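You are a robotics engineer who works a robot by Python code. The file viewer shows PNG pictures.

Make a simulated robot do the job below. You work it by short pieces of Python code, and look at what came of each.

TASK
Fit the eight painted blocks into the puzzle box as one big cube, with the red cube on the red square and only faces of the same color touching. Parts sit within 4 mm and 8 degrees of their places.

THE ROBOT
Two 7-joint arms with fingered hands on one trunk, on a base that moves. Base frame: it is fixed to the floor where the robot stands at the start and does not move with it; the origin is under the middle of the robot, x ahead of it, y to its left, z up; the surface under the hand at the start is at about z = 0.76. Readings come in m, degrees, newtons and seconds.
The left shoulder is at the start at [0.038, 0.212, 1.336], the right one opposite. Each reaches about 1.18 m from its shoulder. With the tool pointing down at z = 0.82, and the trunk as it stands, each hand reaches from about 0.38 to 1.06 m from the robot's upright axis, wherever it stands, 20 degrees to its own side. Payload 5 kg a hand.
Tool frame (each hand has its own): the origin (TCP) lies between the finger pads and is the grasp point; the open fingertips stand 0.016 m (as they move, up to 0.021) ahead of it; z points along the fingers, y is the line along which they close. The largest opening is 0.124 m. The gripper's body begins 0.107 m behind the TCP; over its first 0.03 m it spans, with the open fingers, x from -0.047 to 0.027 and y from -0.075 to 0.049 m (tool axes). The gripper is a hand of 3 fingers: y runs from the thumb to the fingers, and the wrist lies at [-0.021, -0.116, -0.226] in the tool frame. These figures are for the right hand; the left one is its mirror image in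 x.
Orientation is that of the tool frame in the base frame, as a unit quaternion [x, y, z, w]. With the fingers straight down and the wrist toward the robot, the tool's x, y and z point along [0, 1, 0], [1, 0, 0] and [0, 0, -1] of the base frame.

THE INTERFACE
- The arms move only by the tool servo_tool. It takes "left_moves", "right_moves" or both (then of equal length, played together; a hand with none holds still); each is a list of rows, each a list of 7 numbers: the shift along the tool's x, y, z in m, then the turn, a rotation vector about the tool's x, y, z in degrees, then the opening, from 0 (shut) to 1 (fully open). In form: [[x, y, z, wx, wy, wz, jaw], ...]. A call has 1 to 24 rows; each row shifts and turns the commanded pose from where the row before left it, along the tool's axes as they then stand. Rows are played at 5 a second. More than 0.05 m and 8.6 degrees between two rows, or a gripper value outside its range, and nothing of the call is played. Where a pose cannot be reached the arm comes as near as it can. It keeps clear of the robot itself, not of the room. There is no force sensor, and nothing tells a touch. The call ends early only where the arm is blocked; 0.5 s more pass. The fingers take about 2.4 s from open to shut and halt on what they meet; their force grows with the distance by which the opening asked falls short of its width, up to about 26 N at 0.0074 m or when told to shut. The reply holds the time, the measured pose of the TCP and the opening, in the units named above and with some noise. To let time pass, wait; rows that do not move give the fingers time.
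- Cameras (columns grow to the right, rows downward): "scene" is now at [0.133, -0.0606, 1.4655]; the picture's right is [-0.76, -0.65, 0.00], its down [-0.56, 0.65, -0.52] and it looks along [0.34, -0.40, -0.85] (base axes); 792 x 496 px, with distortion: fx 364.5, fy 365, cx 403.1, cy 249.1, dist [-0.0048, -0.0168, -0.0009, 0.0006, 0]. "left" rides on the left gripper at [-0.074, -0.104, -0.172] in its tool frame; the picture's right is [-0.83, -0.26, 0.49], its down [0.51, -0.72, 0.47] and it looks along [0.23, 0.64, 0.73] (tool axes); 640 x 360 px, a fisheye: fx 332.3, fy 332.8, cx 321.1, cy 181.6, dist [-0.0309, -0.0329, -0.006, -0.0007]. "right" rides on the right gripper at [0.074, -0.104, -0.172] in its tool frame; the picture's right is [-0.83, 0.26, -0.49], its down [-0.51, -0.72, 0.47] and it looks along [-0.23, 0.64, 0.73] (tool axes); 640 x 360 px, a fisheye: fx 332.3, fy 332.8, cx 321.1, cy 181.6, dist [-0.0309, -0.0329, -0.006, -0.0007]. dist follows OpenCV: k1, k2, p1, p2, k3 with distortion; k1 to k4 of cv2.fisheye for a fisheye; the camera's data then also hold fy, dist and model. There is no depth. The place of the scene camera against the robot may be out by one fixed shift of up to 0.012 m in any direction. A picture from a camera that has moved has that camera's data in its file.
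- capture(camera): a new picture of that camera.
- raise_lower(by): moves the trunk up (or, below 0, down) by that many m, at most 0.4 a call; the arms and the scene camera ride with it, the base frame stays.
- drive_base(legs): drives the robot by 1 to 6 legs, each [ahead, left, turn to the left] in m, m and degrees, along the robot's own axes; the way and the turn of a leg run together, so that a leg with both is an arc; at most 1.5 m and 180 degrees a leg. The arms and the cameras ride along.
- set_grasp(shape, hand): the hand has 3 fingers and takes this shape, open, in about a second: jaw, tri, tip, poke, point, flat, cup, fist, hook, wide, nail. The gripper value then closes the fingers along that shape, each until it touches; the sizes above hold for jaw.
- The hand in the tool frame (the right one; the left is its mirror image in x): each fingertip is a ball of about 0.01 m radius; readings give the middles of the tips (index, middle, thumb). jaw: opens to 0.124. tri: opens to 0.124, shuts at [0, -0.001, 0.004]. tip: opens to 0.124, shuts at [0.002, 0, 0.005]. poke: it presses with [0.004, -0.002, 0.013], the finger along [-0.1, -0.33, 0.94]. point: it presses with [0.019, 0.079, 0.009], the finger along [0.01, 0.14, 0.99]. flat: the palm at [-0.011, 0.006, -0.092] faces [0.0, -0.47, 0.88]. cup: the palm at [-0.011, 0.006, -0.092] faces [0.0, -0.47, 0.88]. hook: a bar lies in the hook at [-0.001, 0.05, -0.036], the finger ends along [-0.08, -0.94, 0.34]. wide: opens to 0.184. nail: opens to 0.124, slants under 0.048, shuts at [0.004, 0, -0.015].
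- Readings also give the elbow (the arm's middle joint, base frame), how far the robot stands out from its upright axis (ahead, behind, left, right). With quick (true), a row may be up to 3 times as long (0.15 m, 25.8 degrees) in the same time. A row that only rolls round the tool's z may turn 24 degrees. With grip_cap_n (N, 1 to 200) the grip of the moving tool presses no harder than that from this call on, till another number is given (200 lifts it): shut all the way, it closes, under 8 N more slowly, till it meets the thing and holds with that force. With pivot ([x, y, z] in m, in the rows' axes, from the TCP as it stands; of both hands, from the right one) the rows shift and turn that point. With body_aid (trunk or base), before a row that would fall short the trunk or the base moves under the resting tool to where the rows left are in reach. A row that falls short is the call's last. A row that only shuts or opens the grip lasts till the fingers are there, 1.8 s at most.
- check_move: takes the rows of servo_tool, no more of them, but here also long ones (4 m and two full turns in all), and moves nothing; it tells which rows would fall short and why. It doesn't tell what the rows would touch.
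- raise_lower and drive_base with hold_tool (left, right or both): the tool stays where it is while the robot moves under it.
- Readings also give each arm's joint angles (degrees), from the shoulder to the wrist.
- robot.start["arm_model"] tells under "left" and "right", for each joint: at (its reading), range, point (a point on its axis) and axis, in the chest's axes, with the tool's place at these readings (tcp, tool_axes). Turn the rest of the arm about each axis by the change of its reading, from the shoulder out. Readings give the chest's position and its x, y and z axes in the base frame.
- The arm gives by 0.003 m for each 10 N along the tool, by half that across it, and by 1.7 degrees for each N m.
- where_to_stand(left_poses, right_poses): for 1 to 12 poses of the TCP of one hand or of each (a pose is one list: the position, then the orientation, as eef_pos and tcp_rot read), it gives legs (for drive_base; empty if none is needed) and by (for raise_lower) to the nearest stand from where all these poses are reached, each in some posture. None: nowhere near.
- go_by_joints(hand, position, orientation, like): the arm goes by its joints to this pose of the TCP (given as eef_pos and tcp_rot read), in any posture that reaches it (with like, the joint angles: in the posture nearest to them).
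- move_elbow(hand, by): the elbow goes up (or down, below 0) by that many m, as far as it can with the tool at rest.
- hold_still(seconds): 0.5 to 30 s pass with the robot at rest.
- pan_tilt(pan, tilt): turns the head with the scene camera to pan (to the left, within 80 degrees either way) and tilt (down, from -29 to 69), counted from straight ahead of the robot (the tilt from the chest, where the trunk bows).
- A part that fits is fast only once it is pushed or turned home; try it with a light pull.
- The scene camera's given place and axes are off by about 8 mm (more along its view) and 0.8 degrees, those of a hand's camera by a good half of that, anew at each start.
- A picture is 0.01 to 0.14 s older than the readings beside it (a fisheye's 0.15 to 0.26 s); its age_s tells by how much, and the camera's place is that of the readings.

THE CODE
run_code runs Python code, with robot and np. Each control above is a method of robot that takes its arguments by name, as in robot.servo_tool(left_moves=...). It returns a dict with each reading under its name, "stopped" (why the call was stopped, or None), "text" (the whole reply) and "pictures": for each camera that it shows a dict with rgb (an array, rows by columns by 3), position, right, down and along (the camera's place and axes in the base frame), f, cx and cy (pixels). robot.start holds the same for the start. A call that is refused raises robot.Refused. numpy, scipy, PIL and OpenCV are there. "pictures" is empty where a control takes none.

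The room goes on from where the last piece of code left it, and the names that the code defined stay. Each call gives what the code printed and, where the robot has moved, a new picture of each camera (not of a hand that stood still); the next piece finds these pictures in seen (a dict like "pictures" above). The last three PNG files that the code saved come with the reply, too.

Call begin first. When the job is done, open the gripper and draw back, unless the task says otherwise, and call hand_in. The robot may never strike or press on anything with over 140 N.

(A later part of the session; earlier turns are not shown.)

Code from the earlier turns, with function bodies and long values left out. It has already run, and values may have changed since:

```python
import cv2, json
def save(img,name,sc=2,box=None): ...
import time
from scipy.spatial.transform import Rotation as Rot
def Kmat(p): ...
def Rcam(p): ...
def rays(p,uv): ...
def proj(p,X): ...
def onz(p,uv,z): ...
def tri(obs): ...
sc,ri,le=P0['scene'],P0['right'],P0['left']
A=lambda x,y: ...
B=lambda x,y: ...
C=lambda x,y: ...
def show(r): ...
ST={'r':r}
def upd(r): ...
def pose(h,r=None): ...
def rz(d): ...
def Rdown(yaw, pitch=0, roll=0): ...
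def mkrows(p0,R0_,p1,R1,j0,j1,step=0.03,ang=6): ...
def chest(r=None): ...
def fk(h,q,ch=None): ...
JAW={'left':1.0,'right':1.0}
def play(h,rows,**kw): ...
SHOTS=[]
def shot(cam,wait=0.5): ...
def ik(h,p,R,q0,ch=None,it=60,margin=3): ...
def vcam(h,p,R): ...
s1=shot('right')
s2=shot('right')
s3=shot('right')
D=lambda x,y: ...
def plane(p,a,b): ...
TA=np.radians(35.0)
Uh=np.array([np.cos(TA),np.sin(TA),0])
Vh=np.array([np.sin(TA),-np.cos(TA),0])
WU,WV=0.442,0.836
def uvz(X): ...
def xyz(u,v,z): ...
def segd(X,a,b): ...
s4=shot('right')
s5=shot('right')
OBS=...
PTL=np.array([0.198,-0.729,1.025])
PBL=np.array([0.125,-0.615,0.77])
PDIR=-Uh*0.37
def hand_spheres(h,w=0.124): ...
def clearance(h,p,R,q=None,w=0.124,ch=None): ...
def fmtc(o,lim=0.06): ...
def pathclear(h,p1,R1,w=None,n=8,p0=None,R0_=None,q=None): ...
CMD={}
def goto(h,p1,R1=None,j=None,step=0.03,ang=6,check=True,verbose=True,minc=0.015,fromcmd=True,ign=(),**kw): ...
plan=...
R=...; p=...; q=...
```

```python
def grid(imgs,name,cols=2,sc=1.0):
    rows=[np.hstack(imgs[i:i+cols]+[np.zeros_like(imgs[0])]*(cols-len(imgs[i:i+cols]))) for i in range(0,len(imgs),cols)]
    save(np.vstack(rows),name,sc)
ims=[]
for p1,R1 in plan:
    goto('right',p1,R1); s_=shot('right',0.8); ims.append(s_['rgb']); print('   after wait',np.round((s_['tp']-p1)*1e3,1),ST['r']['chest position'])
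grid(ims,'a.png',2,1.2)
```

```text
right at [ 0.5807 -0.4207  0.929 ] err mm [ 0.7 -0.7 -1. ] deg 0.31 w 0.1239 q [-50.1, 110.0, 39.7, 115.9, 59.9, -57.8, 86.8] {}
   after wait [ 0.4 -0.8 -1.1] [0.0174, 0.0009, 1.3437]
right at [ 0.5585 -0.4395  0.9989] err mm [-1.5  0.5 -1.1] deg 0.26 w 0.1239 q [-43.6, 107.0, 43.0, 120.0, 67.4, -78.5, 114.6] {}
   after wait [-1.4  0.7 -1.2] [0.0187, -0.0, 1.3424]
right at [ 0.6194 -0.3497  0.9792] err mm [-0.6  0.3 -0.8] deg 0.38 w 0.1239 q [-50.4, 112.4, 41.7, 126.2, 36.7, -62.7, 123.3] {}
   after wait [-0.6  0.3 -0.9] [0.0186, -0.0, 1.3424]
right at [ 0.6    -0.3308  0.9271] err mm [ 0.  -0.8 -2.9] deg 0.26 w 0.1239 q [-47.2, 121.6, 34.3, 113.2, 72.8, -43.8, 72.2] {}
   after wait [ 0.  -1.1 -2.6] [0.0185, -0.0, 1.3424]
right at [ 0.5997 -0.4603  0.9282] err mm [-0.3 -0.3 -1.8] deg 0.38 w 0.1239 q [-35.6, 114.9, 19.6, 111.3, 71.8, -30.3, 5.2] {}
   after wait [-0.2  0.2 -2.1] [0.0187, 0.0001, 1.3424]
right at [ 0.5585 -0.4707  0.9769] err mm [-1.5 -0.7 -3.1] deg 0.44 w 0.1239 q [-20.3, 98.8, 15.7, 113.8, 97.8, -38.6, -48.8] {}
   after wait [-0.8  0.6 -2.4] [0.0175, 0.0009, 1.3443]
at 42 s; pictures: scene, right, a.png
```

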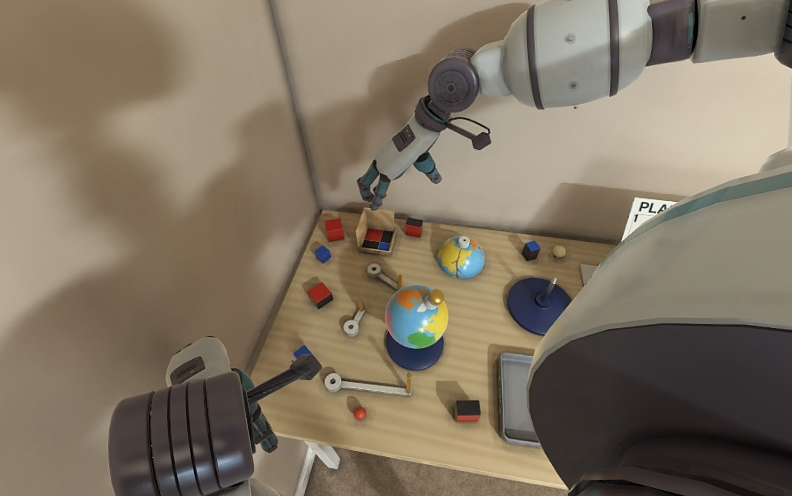

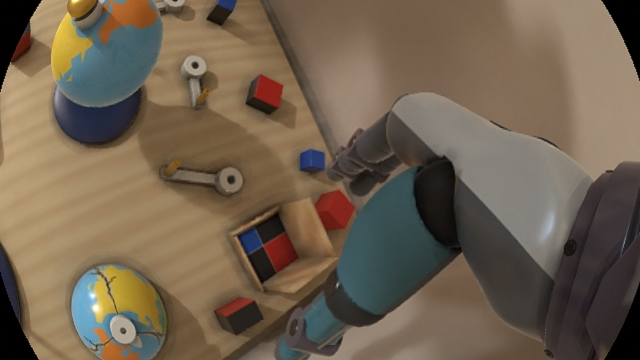

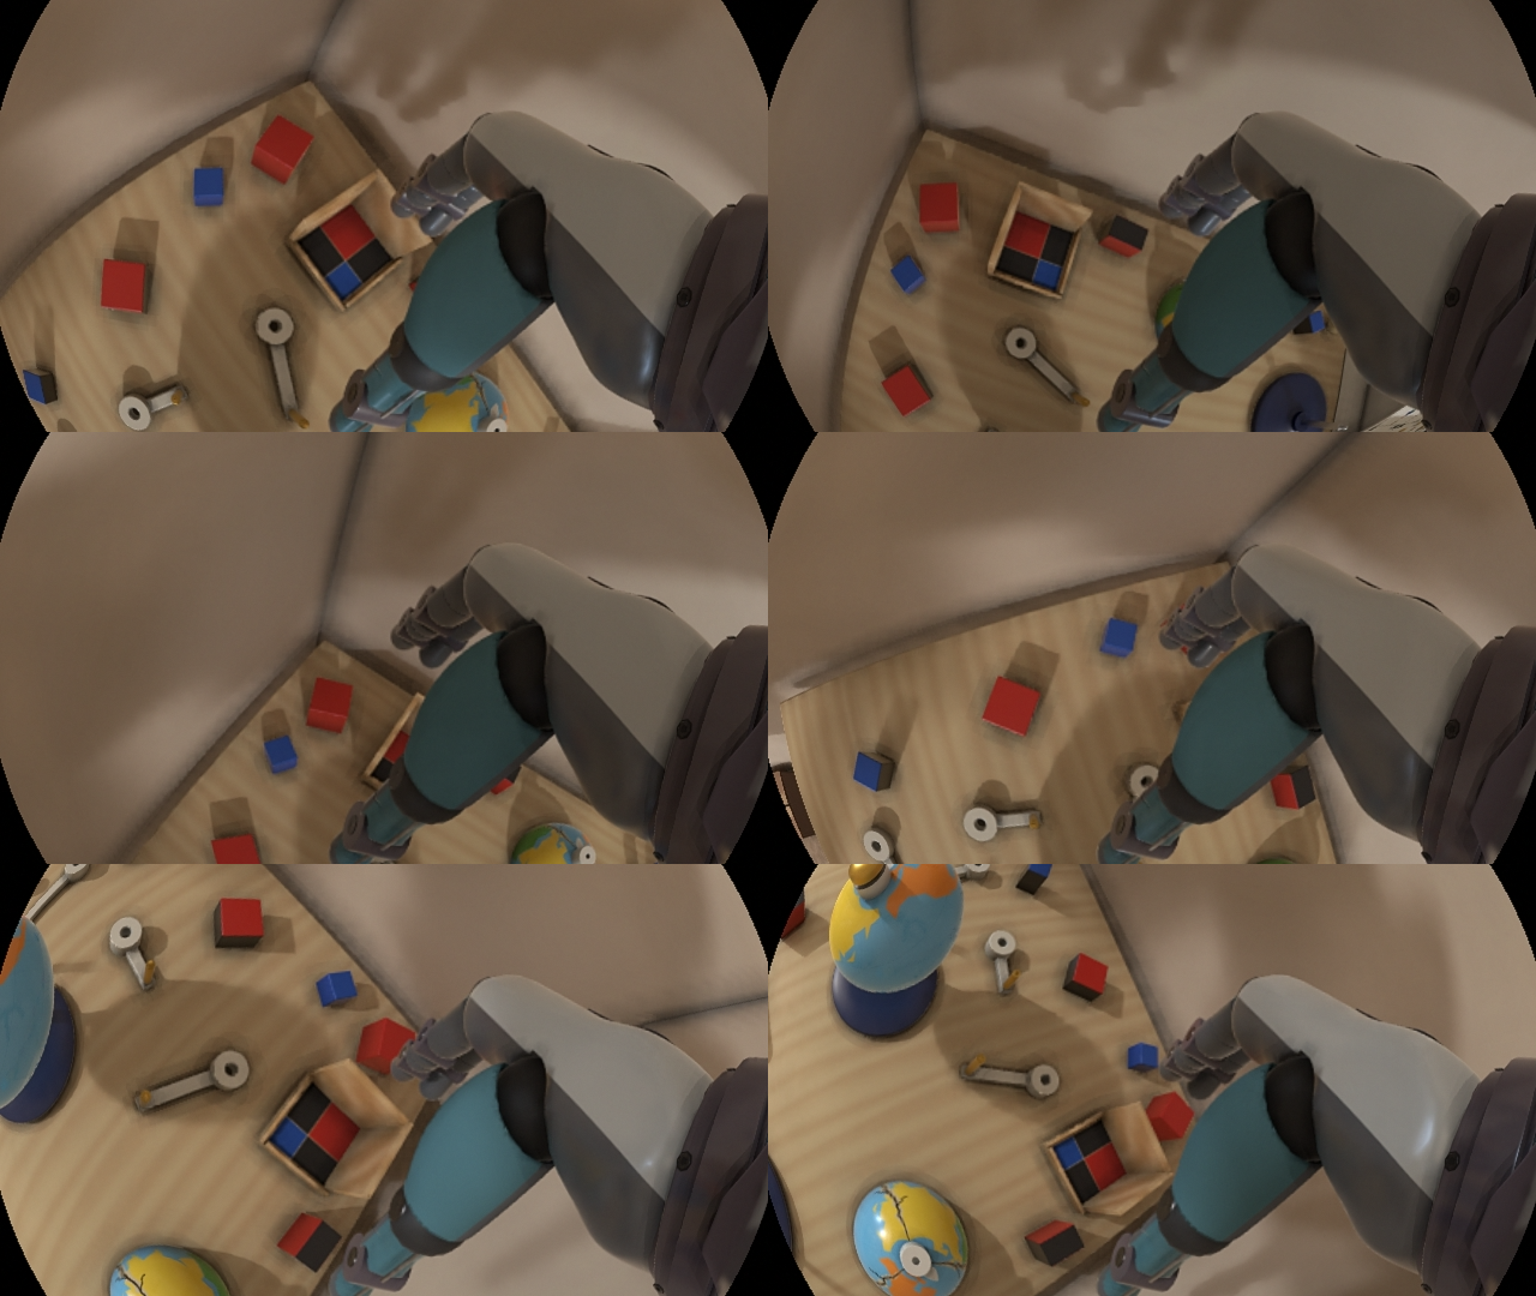

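```python
from scipy.optimize import least_squares
from scipy.ndimage import map_coordinates, gaussian_filter
HE={'right':np.zeros(6),'left':np.zeros(6),'scene':np.zeros(6)}
def cal(p,he=None,d=None):
    he=HE[p['cam']] if he is None else he
    Rc=Rcam(p);U_,_,Vt=np.linalg.svd(Rc);Rc=U_@Vt
    q=dict(p);q['position']=p['position']+Rc@he[:3];Rn=Rc@Rot.from_rotvec(he[3:]).as_matrix()
    if d is not None:
        q['position']=q['position']+d[:3];Rn=Rot.from_rotvec(d[3:]).as_matrix()@Rn
    q['right'],q['down'],q['along']=Rn.T;return q
RS=[p for p in SHOTS if p['cam']=='right']
stack=np.array([p['rgb'] for p in RS]).astype(float)
HANDPOLY=np.array([(322,176),(336,146),(358,125),(385,112),(395,92),(430,88),(490,118),(545,135),(590,170),(615,158),(640,158),(640,360),(545,360),(545,335),(500,322),(480,300),(458,255),(425,292),(380,325),(345,335),(340,360),(272,360),(272,340),(290,305),(322,290),(335,255),(350,215),(368,200),(348,198),(345,186)])
HM=np.zeros((360,640),np.uint8);cv2.fillPoly(HM,[HANDPOLY],1);HM=cv2.dilate(HM,np.ones((5,5),np.uint8))
yy,xx=np.mgrid[:360,:640];EDGEM=(np.hypot(xx-321,yy-181.6)>318)
def masked(p,uv):
    u=np.clip(np.round(uv[:,0]).astype(int),0,639);v=np.clip(np.round(uv[:,1]).astype(int),0,359)
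    m=p.get('mask',HM if p['cam']=='right' else HM[:,::-1])
    return (m[v,u]>0)|EDGEM[v,u]|(uv[:,0]<3)|(uv[:,0]>636)|(uv[:,1]<3)|(uv[:,1]>356)
def rect(p,c,half,res=0.0005,ex=np.array([1.,0,0]),ey=np.array([0,1.,0])):
    g=np.arange(-half,half+res/2,res);gx,gy=np.meshgrid(g,g)
    X=np.array(c)+gx[...,None]*ex+gy[...,None]*ey;uv=proj(p,X.reshape(-1,3))
    im=np.stack([map_coordinates(p['rgb'][...,k].astype(float),[uv[:,1],uv[:,0]],order=1) for k in range(3)],-1).reshape(len(g),len(g),3)
    return im,X,uv
F={'hubL':[0.42,-0.125,0.778],'hubS':[0.4916,-0.2438,0.776],'hubM':[0.57,-0.39,0.778],'hemi':[0.448,-0.564,0.82]}
F['hubL']=tri([(s3,D(122,280)),(s4,D(125,250)),(s2,D(74,288))])[0];F['hubM']=tri([(s3,D(465,348)),(s4,D(507,501)),(s5,D(499,577))])[0];F['hubS']=tri([(s3,D(255,302)),(s4,D(262,343)),(s5,D(156,566))])[0]
print(F)
def hubfind(p,X):
    q=cal(p);im,XX,uv=rect(q,X,0.012)
    if masked(p,uv).any(): return None
    g=im.mean(2)
    # dark hole inside bright ring
    r_=np.hypot(*np.mgrid[-18:19,-18:19])*0.5
    T=np.where(r_<3.5,-1.,0)/ (r_<3.5).sum()+np.where((r_>5.5)&(r_<9),1.,0)/((r_>5.5)&(r_<9)).sum()
    sc_=cv2.filter2D(g,-1,T,borderType=cv2.BORDER_REPLICATE);i,j=np.unravel_index(sc_.argmax(),sc_.shape);c=XX[i,j]
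    for it in range(3):
        im,XX,uv=rect(q,c,0.009,0.00025);g=im.mean(2);rr=np.linalg.norm(XX-c,axis=2)
        hi=np.median(g[(rr>0.0065)&(rr<0.009)]);lo=g[rr<0.004].min()
        w=np.clip((hi*0.92-g)/(0.35*(hi-lo)),0,1)*(rr<0.0072);c=(XX*w[...,None]).sum((0,1))/w.sum()
    return proj(q,c)[0] if hi-lo>40 else None
def runBA():
    obs=[]
    for p in RS:
        for n,X in F.items():
            uv=hubfind(p,X)
            if uv is not None: obs.append((p,n,uv))
    names=list(F)
    def res(x):
        return np.concatenate([proj(cal(p,x[:6]),x[6+3*names.index(n):9+3*names.index(n)])[0]-uv for p,n,uv in obs]+[x[:3]/0.005*0.3,x[3:6]/0.01*0.3])
    o=least_squares(res,np.r_[HE['right'],np.concatenate([F[n] for n in names])],loss='soft_l1',f_scale=0.5,x_scale=0.001)
    HE['right']=o.x[:6]
    for i,n in enumerate(names): F[n]=o.x[6+3*i:9+3*i]
    rr=o.fun[:-6].reshape(-1,2);print(len(obs),'rms',np.sqrt((rr**2).mean()),'med',np.median(np.abs(rr)),o.x[:3]*1e3,np.degrees(o.x[3:6]),F)
    return obs,rr
for i in range(3): obs,rr=runBA()
for (p,n,uv),e in zip(obs,rr): print(p['id'],n,np.round(uv,1),np.round(e,2))
```

```text
{'hubL': array([ 0.4277, -0.1321,  0.7596]), 'hubS': array([ 0.4931, -0.2385,  0.7698]), 'hubM': array([ 0.5744, -0.3771,  0.7666]), 'hemi': [0.448, -0.564, 0.82]}
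30 rms 0.3671427461392402 med 0.222887295663881 [ 0.5764  1.0224 -7.2709] [ 0.3727 -0.0525  0.1063] {'hubL': array([ 0.4243, -0.1356,  0.7768]), 'hubS': array([ 0.4906, -0.2356,  0.7745]), 'hubM': array([ 0.5717, -0.3758,  0.7732]), 'hemi': array([ 0.4483, -0.5607,  0.8321])}
30 rms 0.3661768648480346 med 0.2145549761010912 [ 0.6561  1.1836 -7.2723] [ 0.3952 -0.0579  0.1247] {'hubL': array([ 0.4242, -0.1369,  0.7788]), 'hubS': array([ 0.4906, -0.2356,  0.7748]), 'hubM': array([ 0.5717, -0.3758,  0.7734]), 'hemi': array([ 0.4483, -0.5607,  0.8324])}
29 rms 0.35349819855522213 med 0.20832135939203766 [ 0.4776  1.2323 -7.696 ] [ 0.4078 -0.0209  0.1137] {'hubL': array([ 0.424 , -0.1371,  0.7792]), 'hubS': array([ 0.4903, -0.236 ,  0.7756]), 'hubM': array([ 0.5716, -0.3758,  0.7735]), 'hemi': array([ 0.4481, -0.5607,  0.8328])}
0 hubL [ 23.  212.8] [-0.14 -0.14]
0 hubS [ 79.4 216.3] [-0.35 -0.12]
0 hubM [172.1 223.6] [-0.25  0.11]
0 hemi [257.6 344.5] [-0.19 -0.07]
1 hubM [ 78.5 301.1] [-0.09 -0.34]
1 hemi [221.4 284.2] [ 0.11 -0.48]
2 hemi [181.4  23.1] [0.06 0.43]
3 hemi [81.3 66.6] [-0.35  0.26]
4 hubL [ 32.5 130.4] [-0.24 -0.21]
4 hubS [ 78.9 104.8] [-0.17 -0.19]
4 hubM [155.8  77.6] [-0.14 -0.24]
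4 hemi [241.5 151.4] [ 0.38 -0.64]
5 hubL [ 55.  126.7] [0.12 0.29]
5 hubS [115.3 136.4] [0.02 0.45]
5 hubM [211.  157.9] [0.16 0.85]
5 hemi [271.9 296.6] [0.43 0.76]
6 hubL [ 55.9 113.7] [-0.01  0.08]
6 hubS [118.7 155.6] [0.42 0.09]
6 hubM [230.4 226.9] [ 0.61 -0.07]
7 hubS [ 70.5 256.1] [-0.09  0.14]
7 hubM [227.2 262.3] [-0.26  0.12]
8 hubM [228.9 271.4] [ 0.76 -0.15]
9 hubM [210.4 285.5] [-0.61  0.47]
11 hubS [176.4 326.9] [ 0.08 -0.28]
12 hubS [104.   56.4] [-0.57  0.21]
12 hubM [192.3 170.7] [-0.45  0.  ]
13 hubS [194.7  64.7] [ 0.61 -0.31]
13 hubM [230.8 179.2] [ 0.15 -0.05]
13 hemi [122.7 330.4] [ 0.03 -0.77]
at 42 s; pictures: none, as the robot has not moved
```

```python
def crop(p,X,half=60,sc=6,gam=0.8):
    u,v=proj(cal(p),X)[0];u=int(round(u));v=int(round(v))
    im=cv2.copyMakeBorder(p['rgb'],400,400,400,400,cv2.BORDER_CONSTANT)[v+400-half:v+400+half,u+400-half:u+400+half]
    im=cv2.resize(im,None,fx=sc,fy=sc,interpolation=cv2.INTER_CUBIC)
    im=(255*(im/255.)**gam).astype(np.uint8)
    return np.ascontiguousarray(im),(u-half,v-half,sc)
ims=[]
for i in(8,9,12,13,5,7):
    im,o=crop(SHOTS[i],[0.633,-0.455,0.785],70,4);ims.append(im);print(i,o)
grid(ims,'a.png',3)
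```

```text
8 (228, 142, 4)
9 (160, 140, 4)
12 (196, 160, 4)
13 (202, 179, 4)
5 (204, 92, 4)
7 (251, 175, 4)
at 42 s; pictures: a.png
```

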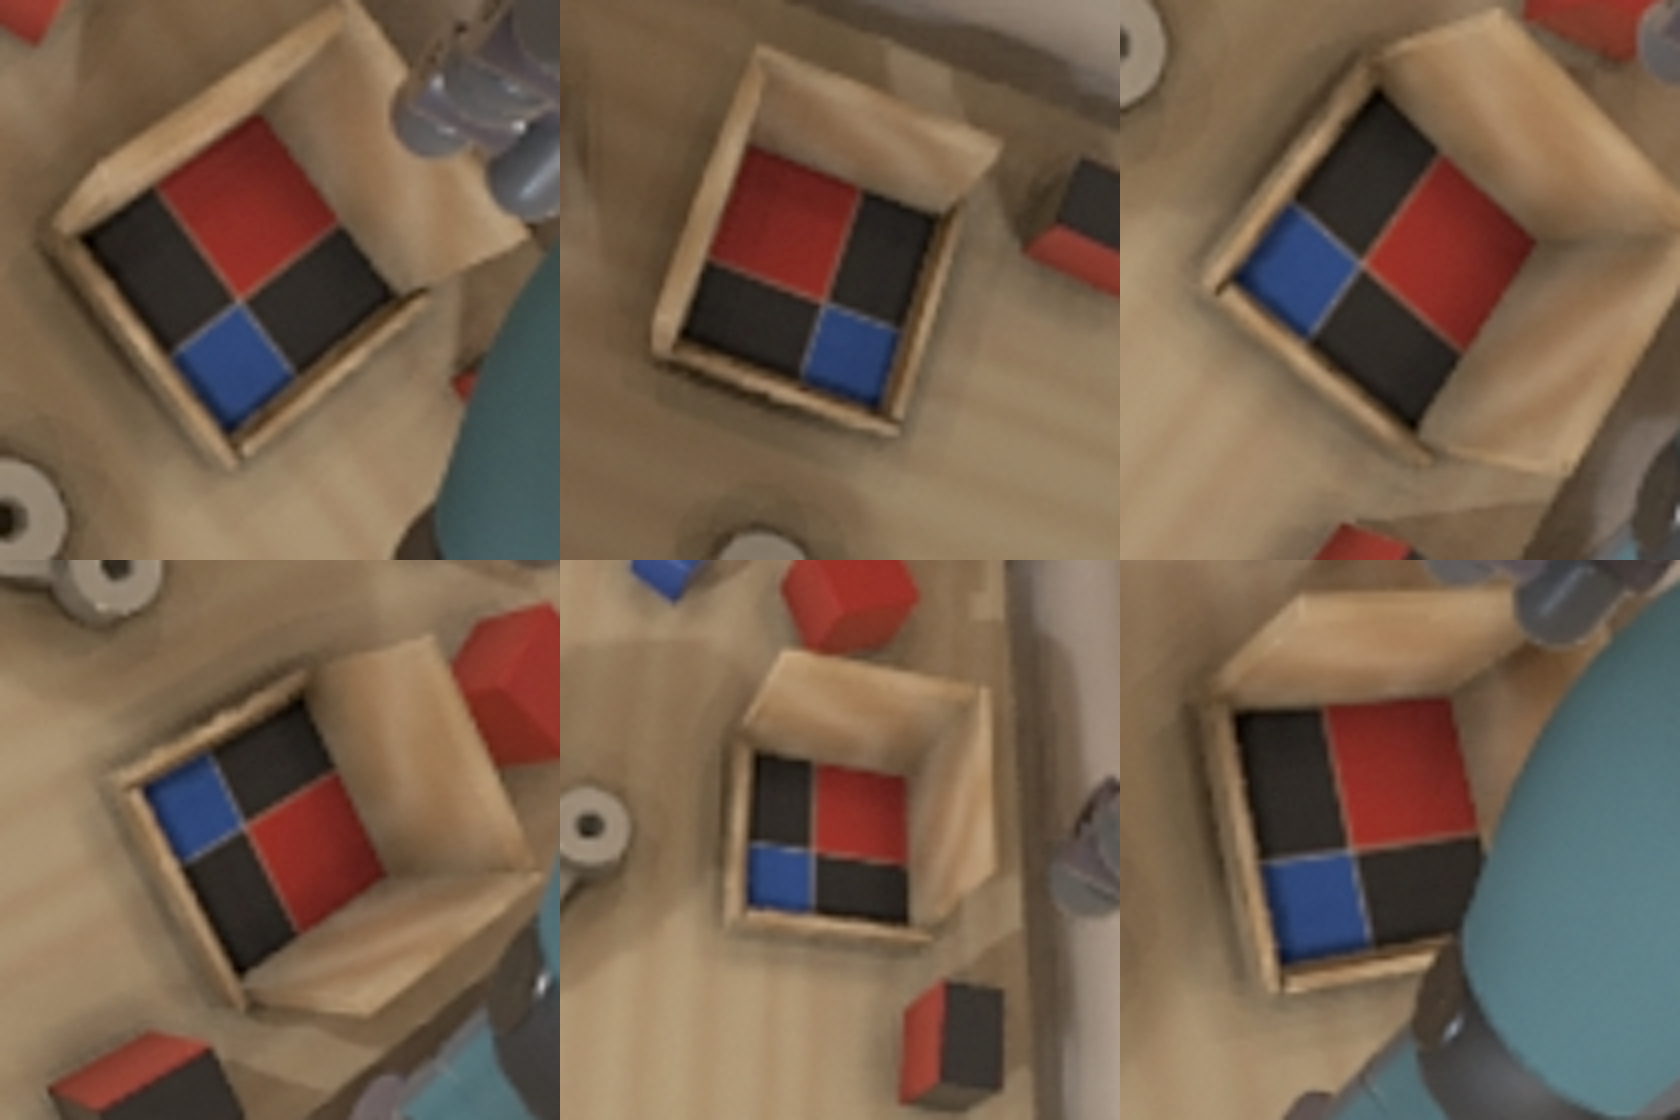

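```python
OFF={8:(228,142,0,0),9:(160,140,560,0),12:(196,160,1120,0),13:(202,179,0,560),5:(204,92,560,560),7:(251,175,1120,560)}
def T(d):
    return tri([(cal(SHOTS[i]),(OFF[i][0]+(x-OFF[i][2]+.5)/4-.5,OFF[i][1]+(y-OFF[i][3]+.5)/4-.5)) for i,(x,y) in d.items()])
BP={}
for n,d in dict(cross={8:(240,300),9:(824,302),12:(1362,265),13:(245,828),5:(814,847),7:(1351,850)},
 O={8:(260,114),9:(750,148),12:(1536,241),13:(386,873),5:(907,776),7:(1452,698)},
 NL={8:(80,238),9:(681,333),12:(1379,89),13:(303,698),5:(756,753),7:(1233,713)},
 NR={8:(229,431),9:(884,405),12:(1237,275),13:(144,792),5:(750,903),7:(1281,965)},
 FR={8:(394,296),9:(937,217),12:(1415,428),13:(236,972),5:(908,923)},
 lowNR={8:(232,466),9:(899,436),12:(1203,285),13:(114,778),5:(727,928),7:(1272,992)},
 lowFR={8:(428,291),9:(960,205),12:(1430,464),13:(243,1010),5:(930,941)},
 tallO={8:(345,2),9:(760,45),13:(540,872),5:(991,688)},
 tallNL={12:(1500,10),13:(432,635),5:(785,649),7:(1303,594)},
 tallFR={8:(529,236),9:(1001,145),12:(1570,472),13:(370,1014),5:(997,870)},
 rL={8:(157,188),9:(711,256),12:(1440,154),13:(338,772),5:(818,764),7:(1325,706)},
 rF={8:(340,224),9:(861,192),12:(1461,352),13:(300,934),5:(907,865)},
 bN={8:(174,350),9:(803,378),12:(1294,201),13:(210,753),5:(750,843),7:(1262,862)},
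 bR={8:(294,374),9:(900,325),12:(1312,340),13:(184,864),5:(812,913),7:(1371,947)},
 ).items():
    X,e=T(d);BP[n]=X;print(n,X,'uv',uvz(X),np.abs(e).max())
ex=BP['rF']-BP['O']+BP['cross']-BP['rL']+BP['NR']-BP['NL']+BP['bR']-BP['cross'];ex[2]=0;ex/=np.linalg.norm(ex)
ey=np.cross(ex,[0,0,1.]);print(ex,ey,np.degrees(np.arctan2(ex[1],ex[0])))
for n,X in BP.items(): d=X-BP['O'];print(n,np.round(np.array([d@ex,d@ey,d[2]])*1e3,1))
```

```text
cross [ 0.632  -0.4495  0.7652] uv [0.2599 0.7307 0.7652] 1.5
O [ 0.6885 -0.4593  0.7672] uv [0.3005 0.7711 0.7672] 0.7
NL [ 0.6508 -0.4034  0.764 ] uv [0.3018 0.7038 0.764 ] 1.0
NR [ 0.5934 -0.4433  0.7666] uv [0.2318 0.7035 0.7666] 1.8
FR [ 0.6325 -0.4985  0.7668] uv [0.2322 0.7711 0.7668] 1.2
lowNR [ 0.5827 -0.4424  0.7666] uv [0.2236 0.6966 0.7666] 1.4
lowFR [ 0.6329 -0.5096  0.7681] uv [0.2262 0.7804 0.7681] 0.9
tallO [ 0.6984 -0.4609  0.8358] uv [0.3078 0.7781 0.8358] 1.8
tallNL [ 0.6509 -0.393   0.836 ] uv [0.3078 0.6952 0.836 ] 0.8
tallFR [ 0.6352 -0.5059  0.8365] uv [0.2301 0.7788 0.8365] 0.8
rL [ 0.6658 -0.4264  0.7651] uv [0.3008 0.7312 0.7651] 0.9
rF [ 0.6551 -0.4832  0.7652] uv [0.2595 0.7716 0.7652] 0.5
bN [ 0.6164 -0.4278  0.7652] uv [0.2595 0.704  0.7652] 1.3
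bR [ 0.6102 -0.4653  0.7644] uv [0.233  0.7311 0.7644] 1.4
[-0.8188 -0.5741  0.    ] [-0.5741  0.8188  0.    ] -144.96108256832235
cross [40.6 40.5 -2. ]
O [0. 0. 0.]
NL [-1.3 67.3 -3.1]
NR [68.6 67.6 -0.6]
FR [68.4  0.  -0.4]
lowNR [76.9 74.5 -0.6]
lowFR [74.4 -9.3  0.9]
tallO [-7.2 -7.  68.6]
tallNL [-7.3 75.8 68.8]
tallFR [70.4 -7.6 69.3]
rL [-0.3 39.9 -2.1]
rF [41.  -0.4 -2. ]
bN [41.  67.2 -2. ]
bR [67.5 40.  -2.8]
at 42 s; pictures: none, as the robot has not moved
```

```python
import itertools
SG=np.array(list(itertools.product([-1,1],repeat=3)),float)
EDG=[(i,j) for i in range(8) for j in range(i+1,8) if np.abs(SG[i]-SG[j]).sum()==2]
def occluded(C,X,cubs,eps=0.0008):
    occ=np.zeros(len(X),bool)
    for c,R,d in cubs:
        o=(C-c)@R;P=(X-c)@R;dd=P-o;h=np.array(d)/2-eps
        with np.errstate(divide='ignore',invalid='ignore'):
            t1=(-h-o)/dd;t2=(h-o)/dd
        tn=np.minimum(t1,t2).max(1);tf=np.maximum(t1,t2).min(1)
        occ|=(tn<tf)&(tn<1)&(tf>0)
    return occ
def cub_samples(C,c,R,d,n=9,bottom=True):
    # unit coords of the visible edge samples, their direction and whether silhouette
    o=(C-c)@R;h=np.array(d)/2;out=[]
    for i,j in EDG:
        ax=int(np.argmax(np.abs(SG[i]-SG[j])));oth=[k for k in range(3) if k!=ax]
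        v=[(o[k]*SG[i][k]-h[k])/np.linalg.norm(o) for k in oth]
        if max(v)<0.12: continue
        if min(v)>-0.01 and min(v)<0.12: continue
        for t in np.linspace(0.15,0.85,n): out.append((SG[i]+(SG[j]-SG[i])*t,ax,min(v)<0))
    return out
def imgf(p):
    if 'F' not in p:
        im=p['rgb'].astype(np.float32);p['F']=im
    return p['F']
def edge_search(p,uv,nr,rad=3.0,thr=5):
    im=imgf(p);ts=np.arange(-rad-1,rad+1.01,0.25);tg=np.c_[-nr[:,1],nr[:,0]]
    prof=0
    for o in(-1,0,1):
        P=uv[:,None]+nr[:,None]*ts[None,:,None]+tg[:,None]*o
        prof=prof+np.stack([map_coordinates(im[...,k],[P[...,1],P[...,0]],order=1,mode='nearest') for k in range(3)],-1)/3
    g=np.linalg.norm(prof[:,6:]-prof[:,:-6],axis=2)/1.5;tt=ts[3:-3]
    k=(g*np.exp(-0.5*(tt/(rad*1.2))**2)).argmax(1);idx=np.arange(len(uv))
    gm=g[idx,k];w=np.clip(g-0.6*gm[:,None],0,None)*(np.abs(tt[None]-tt[k][:,None])<1.3)
    off=(w*tt).sum(1)/np.maximum(w.sum(1),1e-9)
    ok=(gm>thr)&(k>0)&(k<len(tt)-1)
    return off,ok,gm
def measure(p,q,X,Tn,rad,thr=6):
    uv=proj(q,X);t=proj(q,X+Tn*0.001)-uv;t/=np.linalg.norm(t,axis=1)[:,None];nr=np.c_[-t[:,1],t[:,0]]
    off,ok,gm=edge_search(p,uv,nr,rad,thr)
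    if p['cam']!='scene': ok&=~masked(p,uv)
    return uv+nr*off[:,None],nr,ok
def draw(p,cubs,X0,half=60,sc=5,he=None,d=None,pts=None,alledges=False):
    im,(u0,v0,s_)=crop(p,X0,half,sc);q=cal(p,he,d)
    for c,R,dd in cubs:
        V=c+(SG*np.array(dd)/2)@R.T
        for i,j in EDG:
            X=V[i]+(V[j]-V[i])*np.linspace(0,1,14)[:,None];vis=~occluded(q['position'],X,cubs,0.0003)|alledges
            for (u,v),ok in zip(proj(q,X),vis):
                if ok: cv2.circle(im,(int(round((u-u0+.5)*sc-.5)),int(round((v-v0+.5)*sc-.5))),1,(0,255,0),-1)
    if pts is not None:
        for u,v in proj(q,pts): cv2.circle(im,(int(round((u-u0+.5)*sc-.5)),int(round((v-v0+.5)*sc-.5))),3,(255,255,0),-1)
    return im
a_,b_,ZT=0.040,0.027,0.758
def init(p,pts,z):
    X=onz(cal(p),pts,z);c=X.mean(0);e=X[1]-X[0]+X[2]-X[3];print(np.round(np.linalg.norm(X-np.roll(X,1,0),axis=1)*1e3,1));return [c[0],c[1],np.degrees(np.arctan2(e[1],e[0]))]
BL={}
BL['R']=init(s5,[D(627,273),D(683,253),D(721,314),D(668,336)],ZT+a_)+[(a_,a_,a_)]
BL['B']=init(s5,[D(507,258),D(550,279),D(531,320),D(485,297)],ZT+b_)+[(b_,b_,b_)]
BL['F']=init(s5,[D(278,297),D(338,346),D(285,411),D(226,361)],ZT+b_)+[(a_,a_,b_)]
BL['Q1']=init(s4,[D(198,157),D(236,142),D(244,170),D(205,187)],ZT+a_)+[(b_,b_,a_)]
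BL['Q2']=init(s2,[D(668,505),D(694,528),D(676,554),D(648,532)],ZT+a_)+[(b_,b_,a_)]
BL['P1']=init(s3,[D(663,433),D(659,488),D(693,492),D(693,438)],ZT+a_)+[(a_,b_,a_)]
BL['P2']=init(s2,[D(108,571),D(131,619),D(150,605),D(127,557)],ZT+a_)+[(a_,b_,a_)]
BL['Q3']=init(s1,[D(410,568),D(388,609),D(417,624),D(438,583)],ZT+b_)+[(a_,b_,b_)]
def cub(n): x,y,t,d=BL[n];return (np.array([x,y,ZT+d[2]/2]),rz(t),np.array(d))
for n in BL: print(n,np.round(BL[n][:3],4))
ims=[draw(p,[cub(n)],cub(n)[0],32,6) for n,p in(('R',SHOTS[8]),('B',SHOTS[8]),('F',SHOTS[12]),('Q1',SHOTS[11]),('Q2',s1),('P1',SHOTS[12]),('P2',s3),('Q3',SHOTS[2]))]
grid(ims,'a.png',4)
```

```text
[39.4 38.5 39.9 36.7]
[26.6 24.8 27.  25.6]
[40.4 40.3 39.8 38.8]
[25.7 26.9 24.7 26.9]
[26.1 27.1 24.8 27.6]
[23.1 40.2 25.5 39.8]
[24.7 40.  24.5 39.5]
[24.7 36.9 25.4 36.8]
R [  0.7388  -0.3861 -32.908 ]
B [  0.6993  -0.316  -84.0518]
F [  0.6038  -0.2379 -94.9924]
Q1 [ 0.501  -0.1219 -0.2767]
Q2 [   0.3305   -0.692  -120.9349]
P1 [   0.5973   -0.5411 -149.1122]
P2 [   0.206    -0.2763 -138.865 ]
Q3 [  0.0644  -0.5711 117.6037]
at 42 s; pictures: a.png
```

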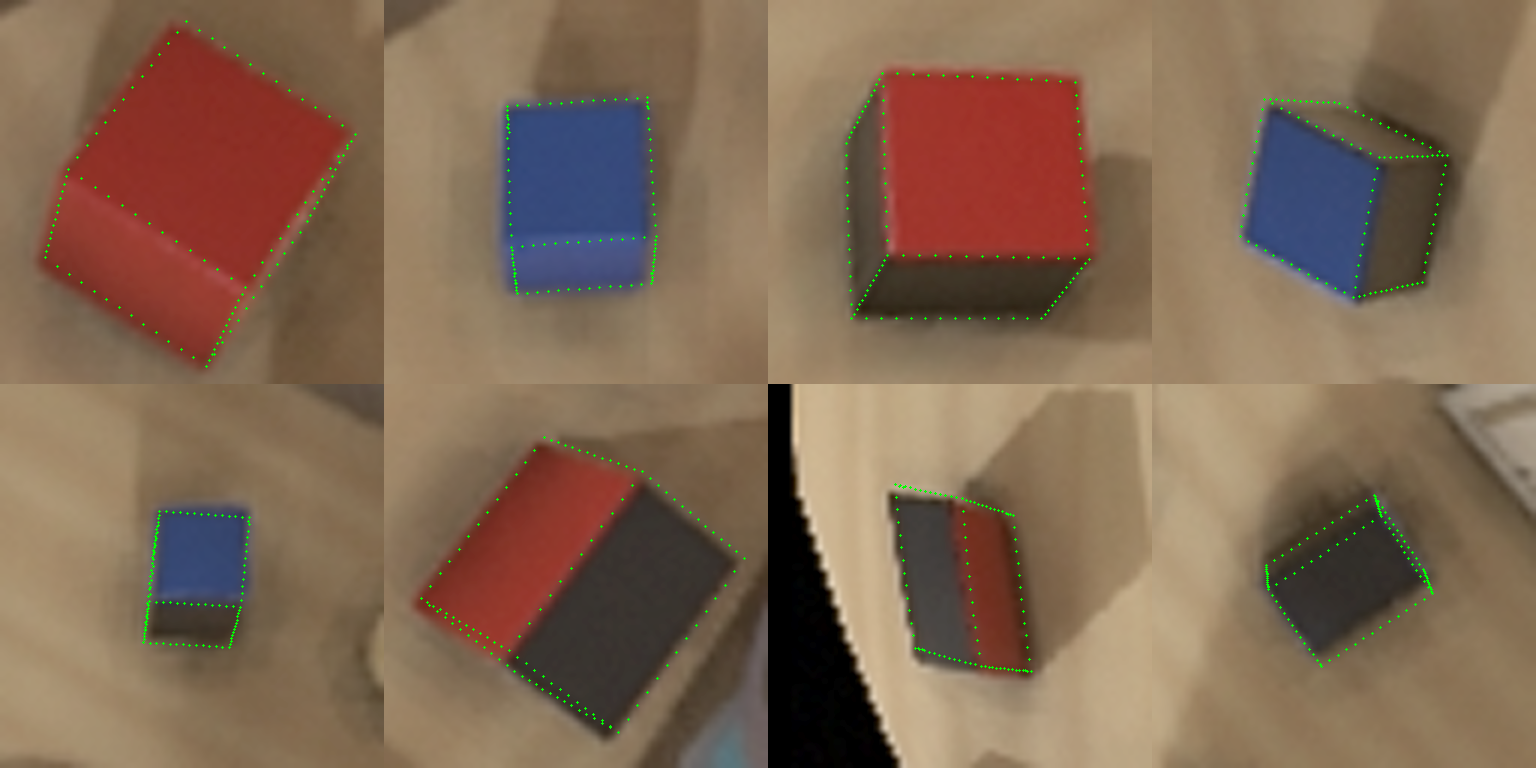

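```python
BOX=dict(x=0.6885,y=-0.4593,t=215.0,zf=0.765,S=0.068,th=0.006,hl=0.006,ht=0.070,a=0.0405)
def boxframe(B_=None):
    B_=B_ or BOX;ex=rz(B_['t'])[:,0];ey=np.cross(ex,[0,0,1.]);return np.array([B_['x'],B_['y'],B_['zf']]),np.array([ex,ey,[0,0,1.]]).T  # left-handed: X right, Y near, Z up
def b2w(X,B_=None): o,M=boxframe(B_);return o+np.array(X)@M.T
def w2b(X,B_=None): o,M=boxframe(B_);return (np.array(X)-o)@M
def boxcubs(B_=None):
    B_=B_ or BOX;S_,th,hl,ht=B_['S'],B_['th'],B_['hl'],B_['ht'];z0=ZT-B_['zf'];R=rz(B_['t'])
    L=[((-th,-th,z0),(0,S_+th,ht)),((0,-th,z0),(S_+th,0,ht)),((S_,0,z0),(S_+th,S_+th,hl)),((0,S_,z0),(S_,S_+th,hl))]
    return [(b2w((np.array(l)+h)/2,B_),R,np.array(h)-l) for l,h in L]
def boxlines(B_):
    S_,th,hl,ht,a=B_['S'],B_['th'],B_['hl'],B_['ht'],B_['a']
    return np.array([[(0,0,0),(0,S_,0)],[(0,0,0),(S_,0,0)],[(S_,0,0),(S_,S_,0)],[(0,S_,0),(S_,S_,0)],
       [(S_,0,hl),(S_,S_,hl)],[(0,S_,hl),(S_,S_,hl)],[(-th,-th,ht),(-th,S_+th,ht)],[(-th,-th,ht),(S_+th,-th,ht)]],float)
def ridge(p,uv,nr,rad=2.5):
    im=imgf(p)[...,1];ts=np.arange(-rad,rad+.01,0.25);P=uv[:,None]+nr[:,None]*ts[None,:,None];tg=np.c_[-nr[:,1],nr[:,0]]
    pr=sum(map_coordinates(im,[P[...,1]+tg[:,1:2]*o,P[...,0]+tg[:,0:1]*o],order=1) for o in(-1,0,1))/3
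    base=np.linspace(pr[:,0],pr[:,-1],len(ts)).T;d=pr-base;w=np.clip(d-0.5*d.max(1)[:,None],0,None)
    return (w*ts).sum(1)/np.maximum(w.sum(1),1e-9),d.max(1)>10
GLOBE=lambda C,X: (np.linalg.norm(np.cross(X-C,np.array([0.378,-0.306,0.835])-C),axis=1)/np.linalg.norm(X-C,axis=1)<0.065)
DS={p['id']:np.zeros(6) for p in RS}
def jointfit(rad):
    global a_,b_,ZT
    names=list(BL);E=[];EB=[]
    allc=[cub(n) for n in names]+boxcubs()
    for p in RS:
        q=cal(p,d=DS[p['id']]);C_=q['position']
        for n in names:
            c,R,d=cub(n);sm=cub_samples(C_,c,R,d,5)
            if not sm: continue
            U=np.array([s[0] for s in sm]);ax=np.array([s[1] for s in sm]);X=c+(U*d/2)@R.T
            if ((X-C_)@q['along']).min()<0.05: continue
            uv,nr,ok=measure(p,q,X,R.T[ax],rad);ok&=~occluded(C_,X,allc)&~GLOBE(C_,X)
            if ok.sum()>4: E.append((p,n,U[ok],uv[ok],nr[ok],np.where(U[ok][:,2]==-1,0.4,1.0)))
        ts=np.linspace(0.1,0.9,9)
        for k in range(2):
            Xb=np.array([(BOX['a'],t*BOX['S'],0) if k==0 else (t*BOX['S'],BOX['a'],0) for t in ts if abs(t-0.6)>0.05]);X=b2w(Xb);uv=proj(q,X)
            t=proj(q,X+boxframe()[1][:,1-k]*0.001)-uv;t/=np.linalg.norm(t,axis=1)[:,None];nr=np.c_[-t[:,1],t[:,0]]
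            off,ok=ridge(p,uv,nr);ok&=~masked(p,uv)&~occluded(C_,X,allc)
            if ok.sum()>2: EB.append((p,k,Xb[ok],(uv+nr*off[:,None])[ok],nr[ok]))
    hn=list(F);ids=list(DS)
    def unpack(x):
        he=x[:6];a,b,zt=x[6:9];bl=x[9:33].reshape(8,3);hb=x[33:45].reshape(4,3);bx=x[45:49];ds=x[49:].reshape(-1,6);return he,a,b,zt,bl,hb,bx,ds
    def res(x):
        he,a,b,zt,bl,hb,bx,ds=unpack(x);Q={p['id']:cal(p,he,ds[ids.index(p['id'])]) for p in RS};o=[]
        for p,n,U,uv,nr,w in E:
            k=names.index(n);d=np.where(np.array(BL[n][3])>0.033,a,b);X=np.array([bl[k,0],bl[k,1],zt+d[2]/2])+(U*d/2)@rz(np.degrees(bl[k,2])).T
            o.append(((proj(Q[p['id']],X)-uv)*nr).sum(1)*w)
        B2=dict(BOX,x=bx[0],y=bx[1],t=np.degrees(bx[2]),zf=bx[3])
        for p,k,Xb,uv,nr in EB: o.append(((proj(Q[p['id']],b2w(Xb,B2))-uv)*nr).sum(1))
        for p,n,uv in obs: o.append((proj(Q[p['id']],hb[hn.index(n)])[0]-uv)*2)
        o+= [he[:3]/0.005*0.5,he[3:]/0.01*0.5,(ds[:,:3]/0.0002).ravel(),(ds[:,3:]/0.0006).ravel()]
        return np.concatenate(o)
    x0=np.r_[HE['right'],a_,b_,ZT,np.array([[BL[n][0],BL[n][1],np.radians(BL[n][2])] for n in names]).ravel(),np.concatenate([F[n] for n in hn]),BOX['x'],BOX['y'],np.radians(BOX['t']),BOX['zf'],np.concatenate([DS[i] for i in ids])]
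    o=least_squares(res,x0,loss='soft_l1',f_scale=0.4,x_scale=0.001,max_nfev=8)
    he,a_,b_,ZT,bl,hb,bx,ds=unpack(o.x);HE['right']=he.copy()
    for k,n in enumerate(names): BL[n]=[bl[k,0],bl[k,1],np.degrees(bl[k,2]),tuple(np.where(np.array(BL[n][3])>0.033,a_,b_))]
    for k,n in enumerate(hn):F[n]=hb[k]
    for k,i in enumerate(ids):DS[i]=ds[k]
    BOX.update(x=bx[0],y=bx[1],t=np.degrees(bx[2]),zf=bx[3])
    print('n',len(o.fun),'med',np.median(np.abs(o.fun)),'he',he[:3]*1e3,np.degrees(he[3:]),'a,b,zt',a_,b_,ZT)
t0=time.time()
for rad in(3,2,2): jointfit(rad)
print(time.time()-t0,BOX)
for n in BL: print(n,np.round(BL[n][:3],4))
for i in DS: print(i,np.round(DS[i][:3]*1e3,2),np.round(np.degrees(DS[i][3:]),3))
ims=[draw(SHOTS[i],boxcubs(),[0.633,-0.455,0.785],70,4,d=DS[i]) for i in(8,9,12,13,5,7)];grid(ims,'a.png',3)
```

```text
n 2451 med 0.2128041465207864 he [ 0.8168  1.1478 -8.3237] [0.3641 0.0405 0.0861] a,b,zt 0.04107473517622813 0.026933723770121668 0.7581156275957232
n 2460 med 0.19853938635056206 he [ 0.8196  1.1738 -8.7135] [0.3737 0.068  0.0765] a,b,zt 0.04105014782418028 0.02691653292363836 0.7585650172933717
n 2461 med 0.18116715730635607 he [ 0.8813  1.2026 -8.9556] [0.3965 0.0834 0.0541] a,b,zt 0.04104678412985209 0.02692601697896309 0.7590110452436978
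46.49613881111145 {'x': np.float64(0.6875483850931176), 'y': np.float64(-0.45996978568180646), 't': np.float64(215.05753128548918), 'zf': np.float64(0.7668362771760985), 'S': 0.068, 'th': 0.006, 'hl': 0.006, 'ht': 0.07, 'a': 0.0405}
R [  0.7377  -0.3861 -30.4866]
B [  0.699   -0.3162 -86.6138]
F [  0.6036  -0.2378 -94.9197]
Q1 [ 0.5007 -0.1237 -1.1337]
Q2 [   0.3313   -0.6929 -117.6242]
P1 [   0.5951   -0.542  -148.8957]
P2 [   0.2029   -0.2774 -135.9159]
Q3 [  0.0663  -0.5712 118.6425]
0 [ 0.02  0.08 -0.01] [ 0.079 -0.     0.012]
1 [ 0.07 -0.07  0.  ] [-0.083 -0.116  0.001]
2 [-0.05 -0.03  0.01] [-0.01   0.045 -0.001]
3 [ 0.06  0.04 -0.02] [ 0.01  -0.042  0.003]
4 [0.02 0.02 0.89] [ 0.011 -0.065  0.089]
5 [-0.1  -0.11  0.02] [-0.039  0.022 -0.034]
6 [ 0.07 -0.01 -0.02] [-0.01  -0.029  0.009]
7 [-0.01 -0.   -0.02] [-0.002  0.003 -0.   ]
8 [-0.04 -0.2  -0.01] [-0.105  0.007  0.002]
9 [-0.01  0.11  0.07] [ 0.047  0.    -0.036]
10 [-0.1  -0.05 -0.02] [-0.008  0.08  -0.006]
11 [0.1  0.06 0.06] [ 0.011 -0.055  0.003]
12 [-0.09 -0.03 -0.11] [-0.012  0.086  0.002]
13 [ 0.04  0.2  -0.06] [ 0.021 -0.003 -0.019]
at 42 s; pictures: a.png
```

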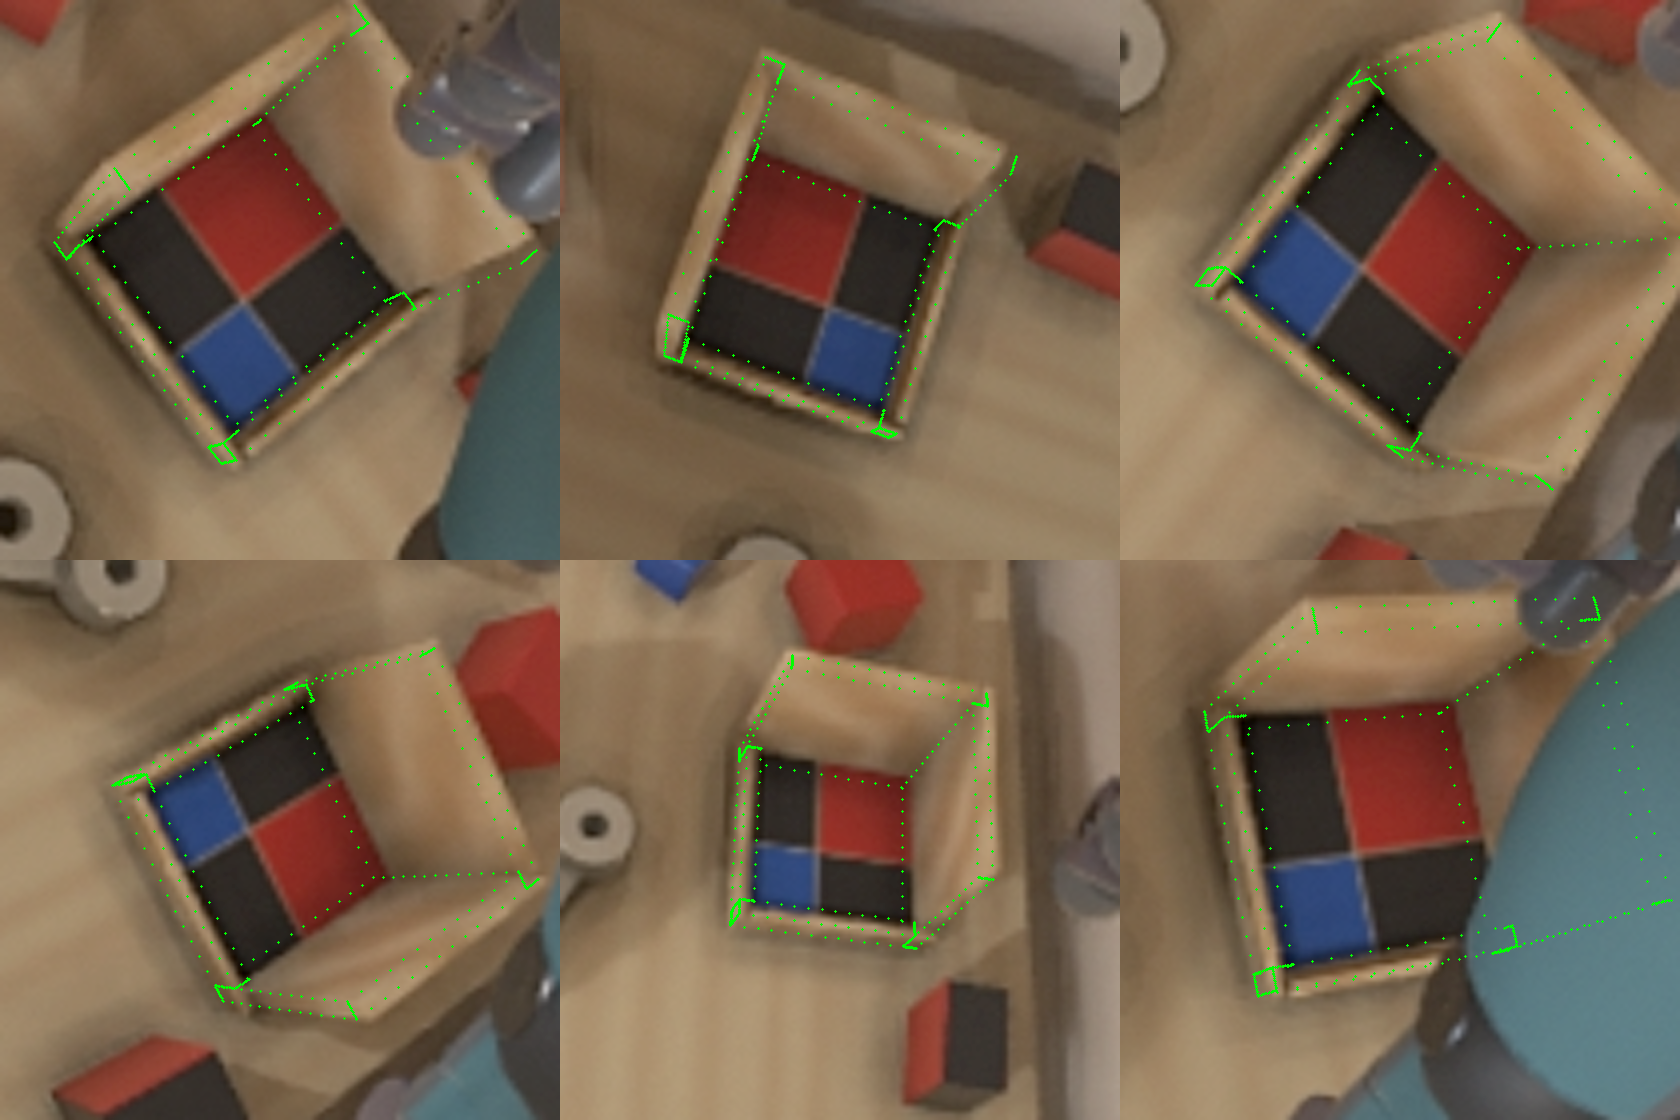

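```python
def gn(res,x0,it=6,fs=0.4,eps=1e-5):
    x=np.array(x0,float)
    for i in range(it):
        r0=res(x)
        if i%3==0: J=np.stack([(res(x+eps*e)-r0)/eps for e in np.eye(len(x))],1)
        dx=np.zeros(len(x))
        for k in range(25):
            w=1/np.sqrt(1+((r0+J@dx)/fs)**2);H=J.T@(J*w[:,None]);dx=-np.linalg.solve(H+1e-6*np.eye(len(x)),J.T@(w*r0))
        x=x+dx
    class O:pass
    o=O();o.x=x;o.fun=res(x);o.sd=np.sqrt(np.diag(np.linalg.inv(H+1e-6*np.eye(len(x)))))*fs;return o
_ls=least_squares
least_squares=lambda res,x0,**k: gn(res,x0,3)
for rad in(2,1.5): jointfit(rad)
least_squares=_ls
keys=['x','y','t','zf','S','th','hl','ht','a']
def boxfit(shots,rad,free=keys,extra=()):
    EB=[];allc=boxcubs()+list(extra)
    for p in shots:
        q=cal(p,d=DS.get(p['id']));C_=q['position'];L=boxlines(BOX);ts=np.linspace(0.1,0.9,9)[:,None]
        for k,(l0,l1) in enumerate(L):
            Xb=l0+(l1-l0)*ts;X=b2w(Xb);tn=b2w(l1)-b2w(l0);tn/=np.linalg.norm(tn)
            cb=w2b(C_)
            if k==4 and cb[0]<BOX['S']+0.02: continue
            if k==5 and cb[1]<BOX['S']+0.02: continue
            uv,nr,ok=measure(p,q,X,np.tile(tn,(len(X),1)),rad,4);ok&=~occluded(C_,X,allc,0.0001)
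            if ok.sum()>3: EB.append((q,k,ts[ok],uv[ok],nr[ok]))
        for k in range(2):
            tt=ts[np.abs(ts[:,0]-0.6)>0.05]
            Xb=np.array([(BOX['a'],t*BOX['S'],0) if k==0 else (t*BOX['S'],BOX['a'],0) for t in tt[:,0]]);X=b2w(Xb);uv=proj(q,X)
            t=proj(q,X+boxframe()[1][:,1-k]*0.001)-uv;t/=np.linalg.norm(t,axis=1)[:,None];nr=np.c_[-t[:,1],t[:,0]]
            off,ok=ridge(p,uv,nr);ok&=~masked(p,uv)&~occluded(C_,X,allc)
            if ok.sum()>2: EB.append((q,8+k,tt[ok],(uv+nr*off[:,None])[ok],nr[ok]))
    sc_=np.array([0.01745 if k=='t' else 1 for k in free]);x0=np.array([BOX[k] for k in free])*sc_
    def res(x):
        B2=dict(BOX,**dict(zip(free,x/sc_)));L=np.r_[boxlines(B2),[[(B2['a'],0,0),(B2['a'],B2['S'],0)],[(0,B2['a'],0),(B2['S'],B2['a'],0)]]]
        return np.concatenate([((proj(q,b2w(L[k][0]+(L[k][1]-L[k][0])*t,B2))-uv)*nr).sum(1) for q,k,t,uv,nr in EB]+[(x-x0)/0.01])
    o=gn(res,x0,3);BOX.update(dict(zip(free,map(float,o.x/sc_))));print({k:round(v,4) for k,v in BOX.items()},np.median(np.abs(o.fun)),np.round(o.sd*1e3,2),np.bincount([e[1] for e in EB]))
BOX['ht']=0.072
for rad in(2.5,2,1.5): boxfit(RS,rad)
def boxpts():
    return np.concatenate([b2w(l0+(l1-l0)*np.linspace(0,1,8)[:,None]) for l0,l1 in boxlines(BOX)])
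floorc=lambda:(b2w([BOX['S']/2,BOX['S']/2,(ZT-BOX['zf'])/2]),rz(BOX['t']),np.array([BOX['S'],BOX['S'],BOX['zf']-ZT]))
ims=[draw(SHOTS[i],boxcubs()+[floorc()],[0.633,-0.455,0.785],70,4,d=DS[i]) for i in(8,9,12,13,5,7)];grid(ims,'a.png',3)
```

```text
n 2432 med 0.18046678385134657 he [ 0.9155  1.1828 -8.9459] [0.3887 0.0808 0.0639] a,b,zt 0.04102995433924397 0.02691159155488044 0.7590537396102679
n 2461 med 0.1795284638543824 he [ 0.9851  1.2187 -8.9865] [0.3941 0.0778 0.065 ] a,b,zt 0.041023756836157846 0.02691101878342173 0.7591289222985086
{'x': 0.6904, 'y': -0.4606, 't': 214.9407, 'zf': 0.7661, 'S': 0.0713, 'th': 0.006, 'hl': 0.002, 'ht': 0.0716, 'a': 0.0423} 0.18399806879201425 [0.13 0.08 1.29 0.21 0.15 0.14 0.44 0.3  0.07] [10 10  2  0  9 10 11  7 10 10]
{'x': 0.6904, 'y': -0.4607, 't': 214.8697, 'zf': 0.766, 'S': 0.0726, 'th': 0.0063, 'hl': 0.0043, 'ht': 0.0711, 'a': 0.0423} 0.18860581513070512 [0.13 0.08 1.23 0.21 0.17 0.13 0.5  0.29 0.07] [10 10  2  0  8 10 11  7 10 10]
{'x': 0.6904, 'y': -0.4608, 't': 214.8577, 'zf': 0.7661, 'S': 0.0736, 'th': 0.0063, 'hl': 0.0072, 'ht': 0.071, 'a': 0.0424} 0.1609280653459989 [0.13 0.08 1.2  0.21 0.18 0.13 0.52 0.29 0.07] [10  9  1  0  8 10 11  7 10 10]
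at 42 s; pictures: a.png
```

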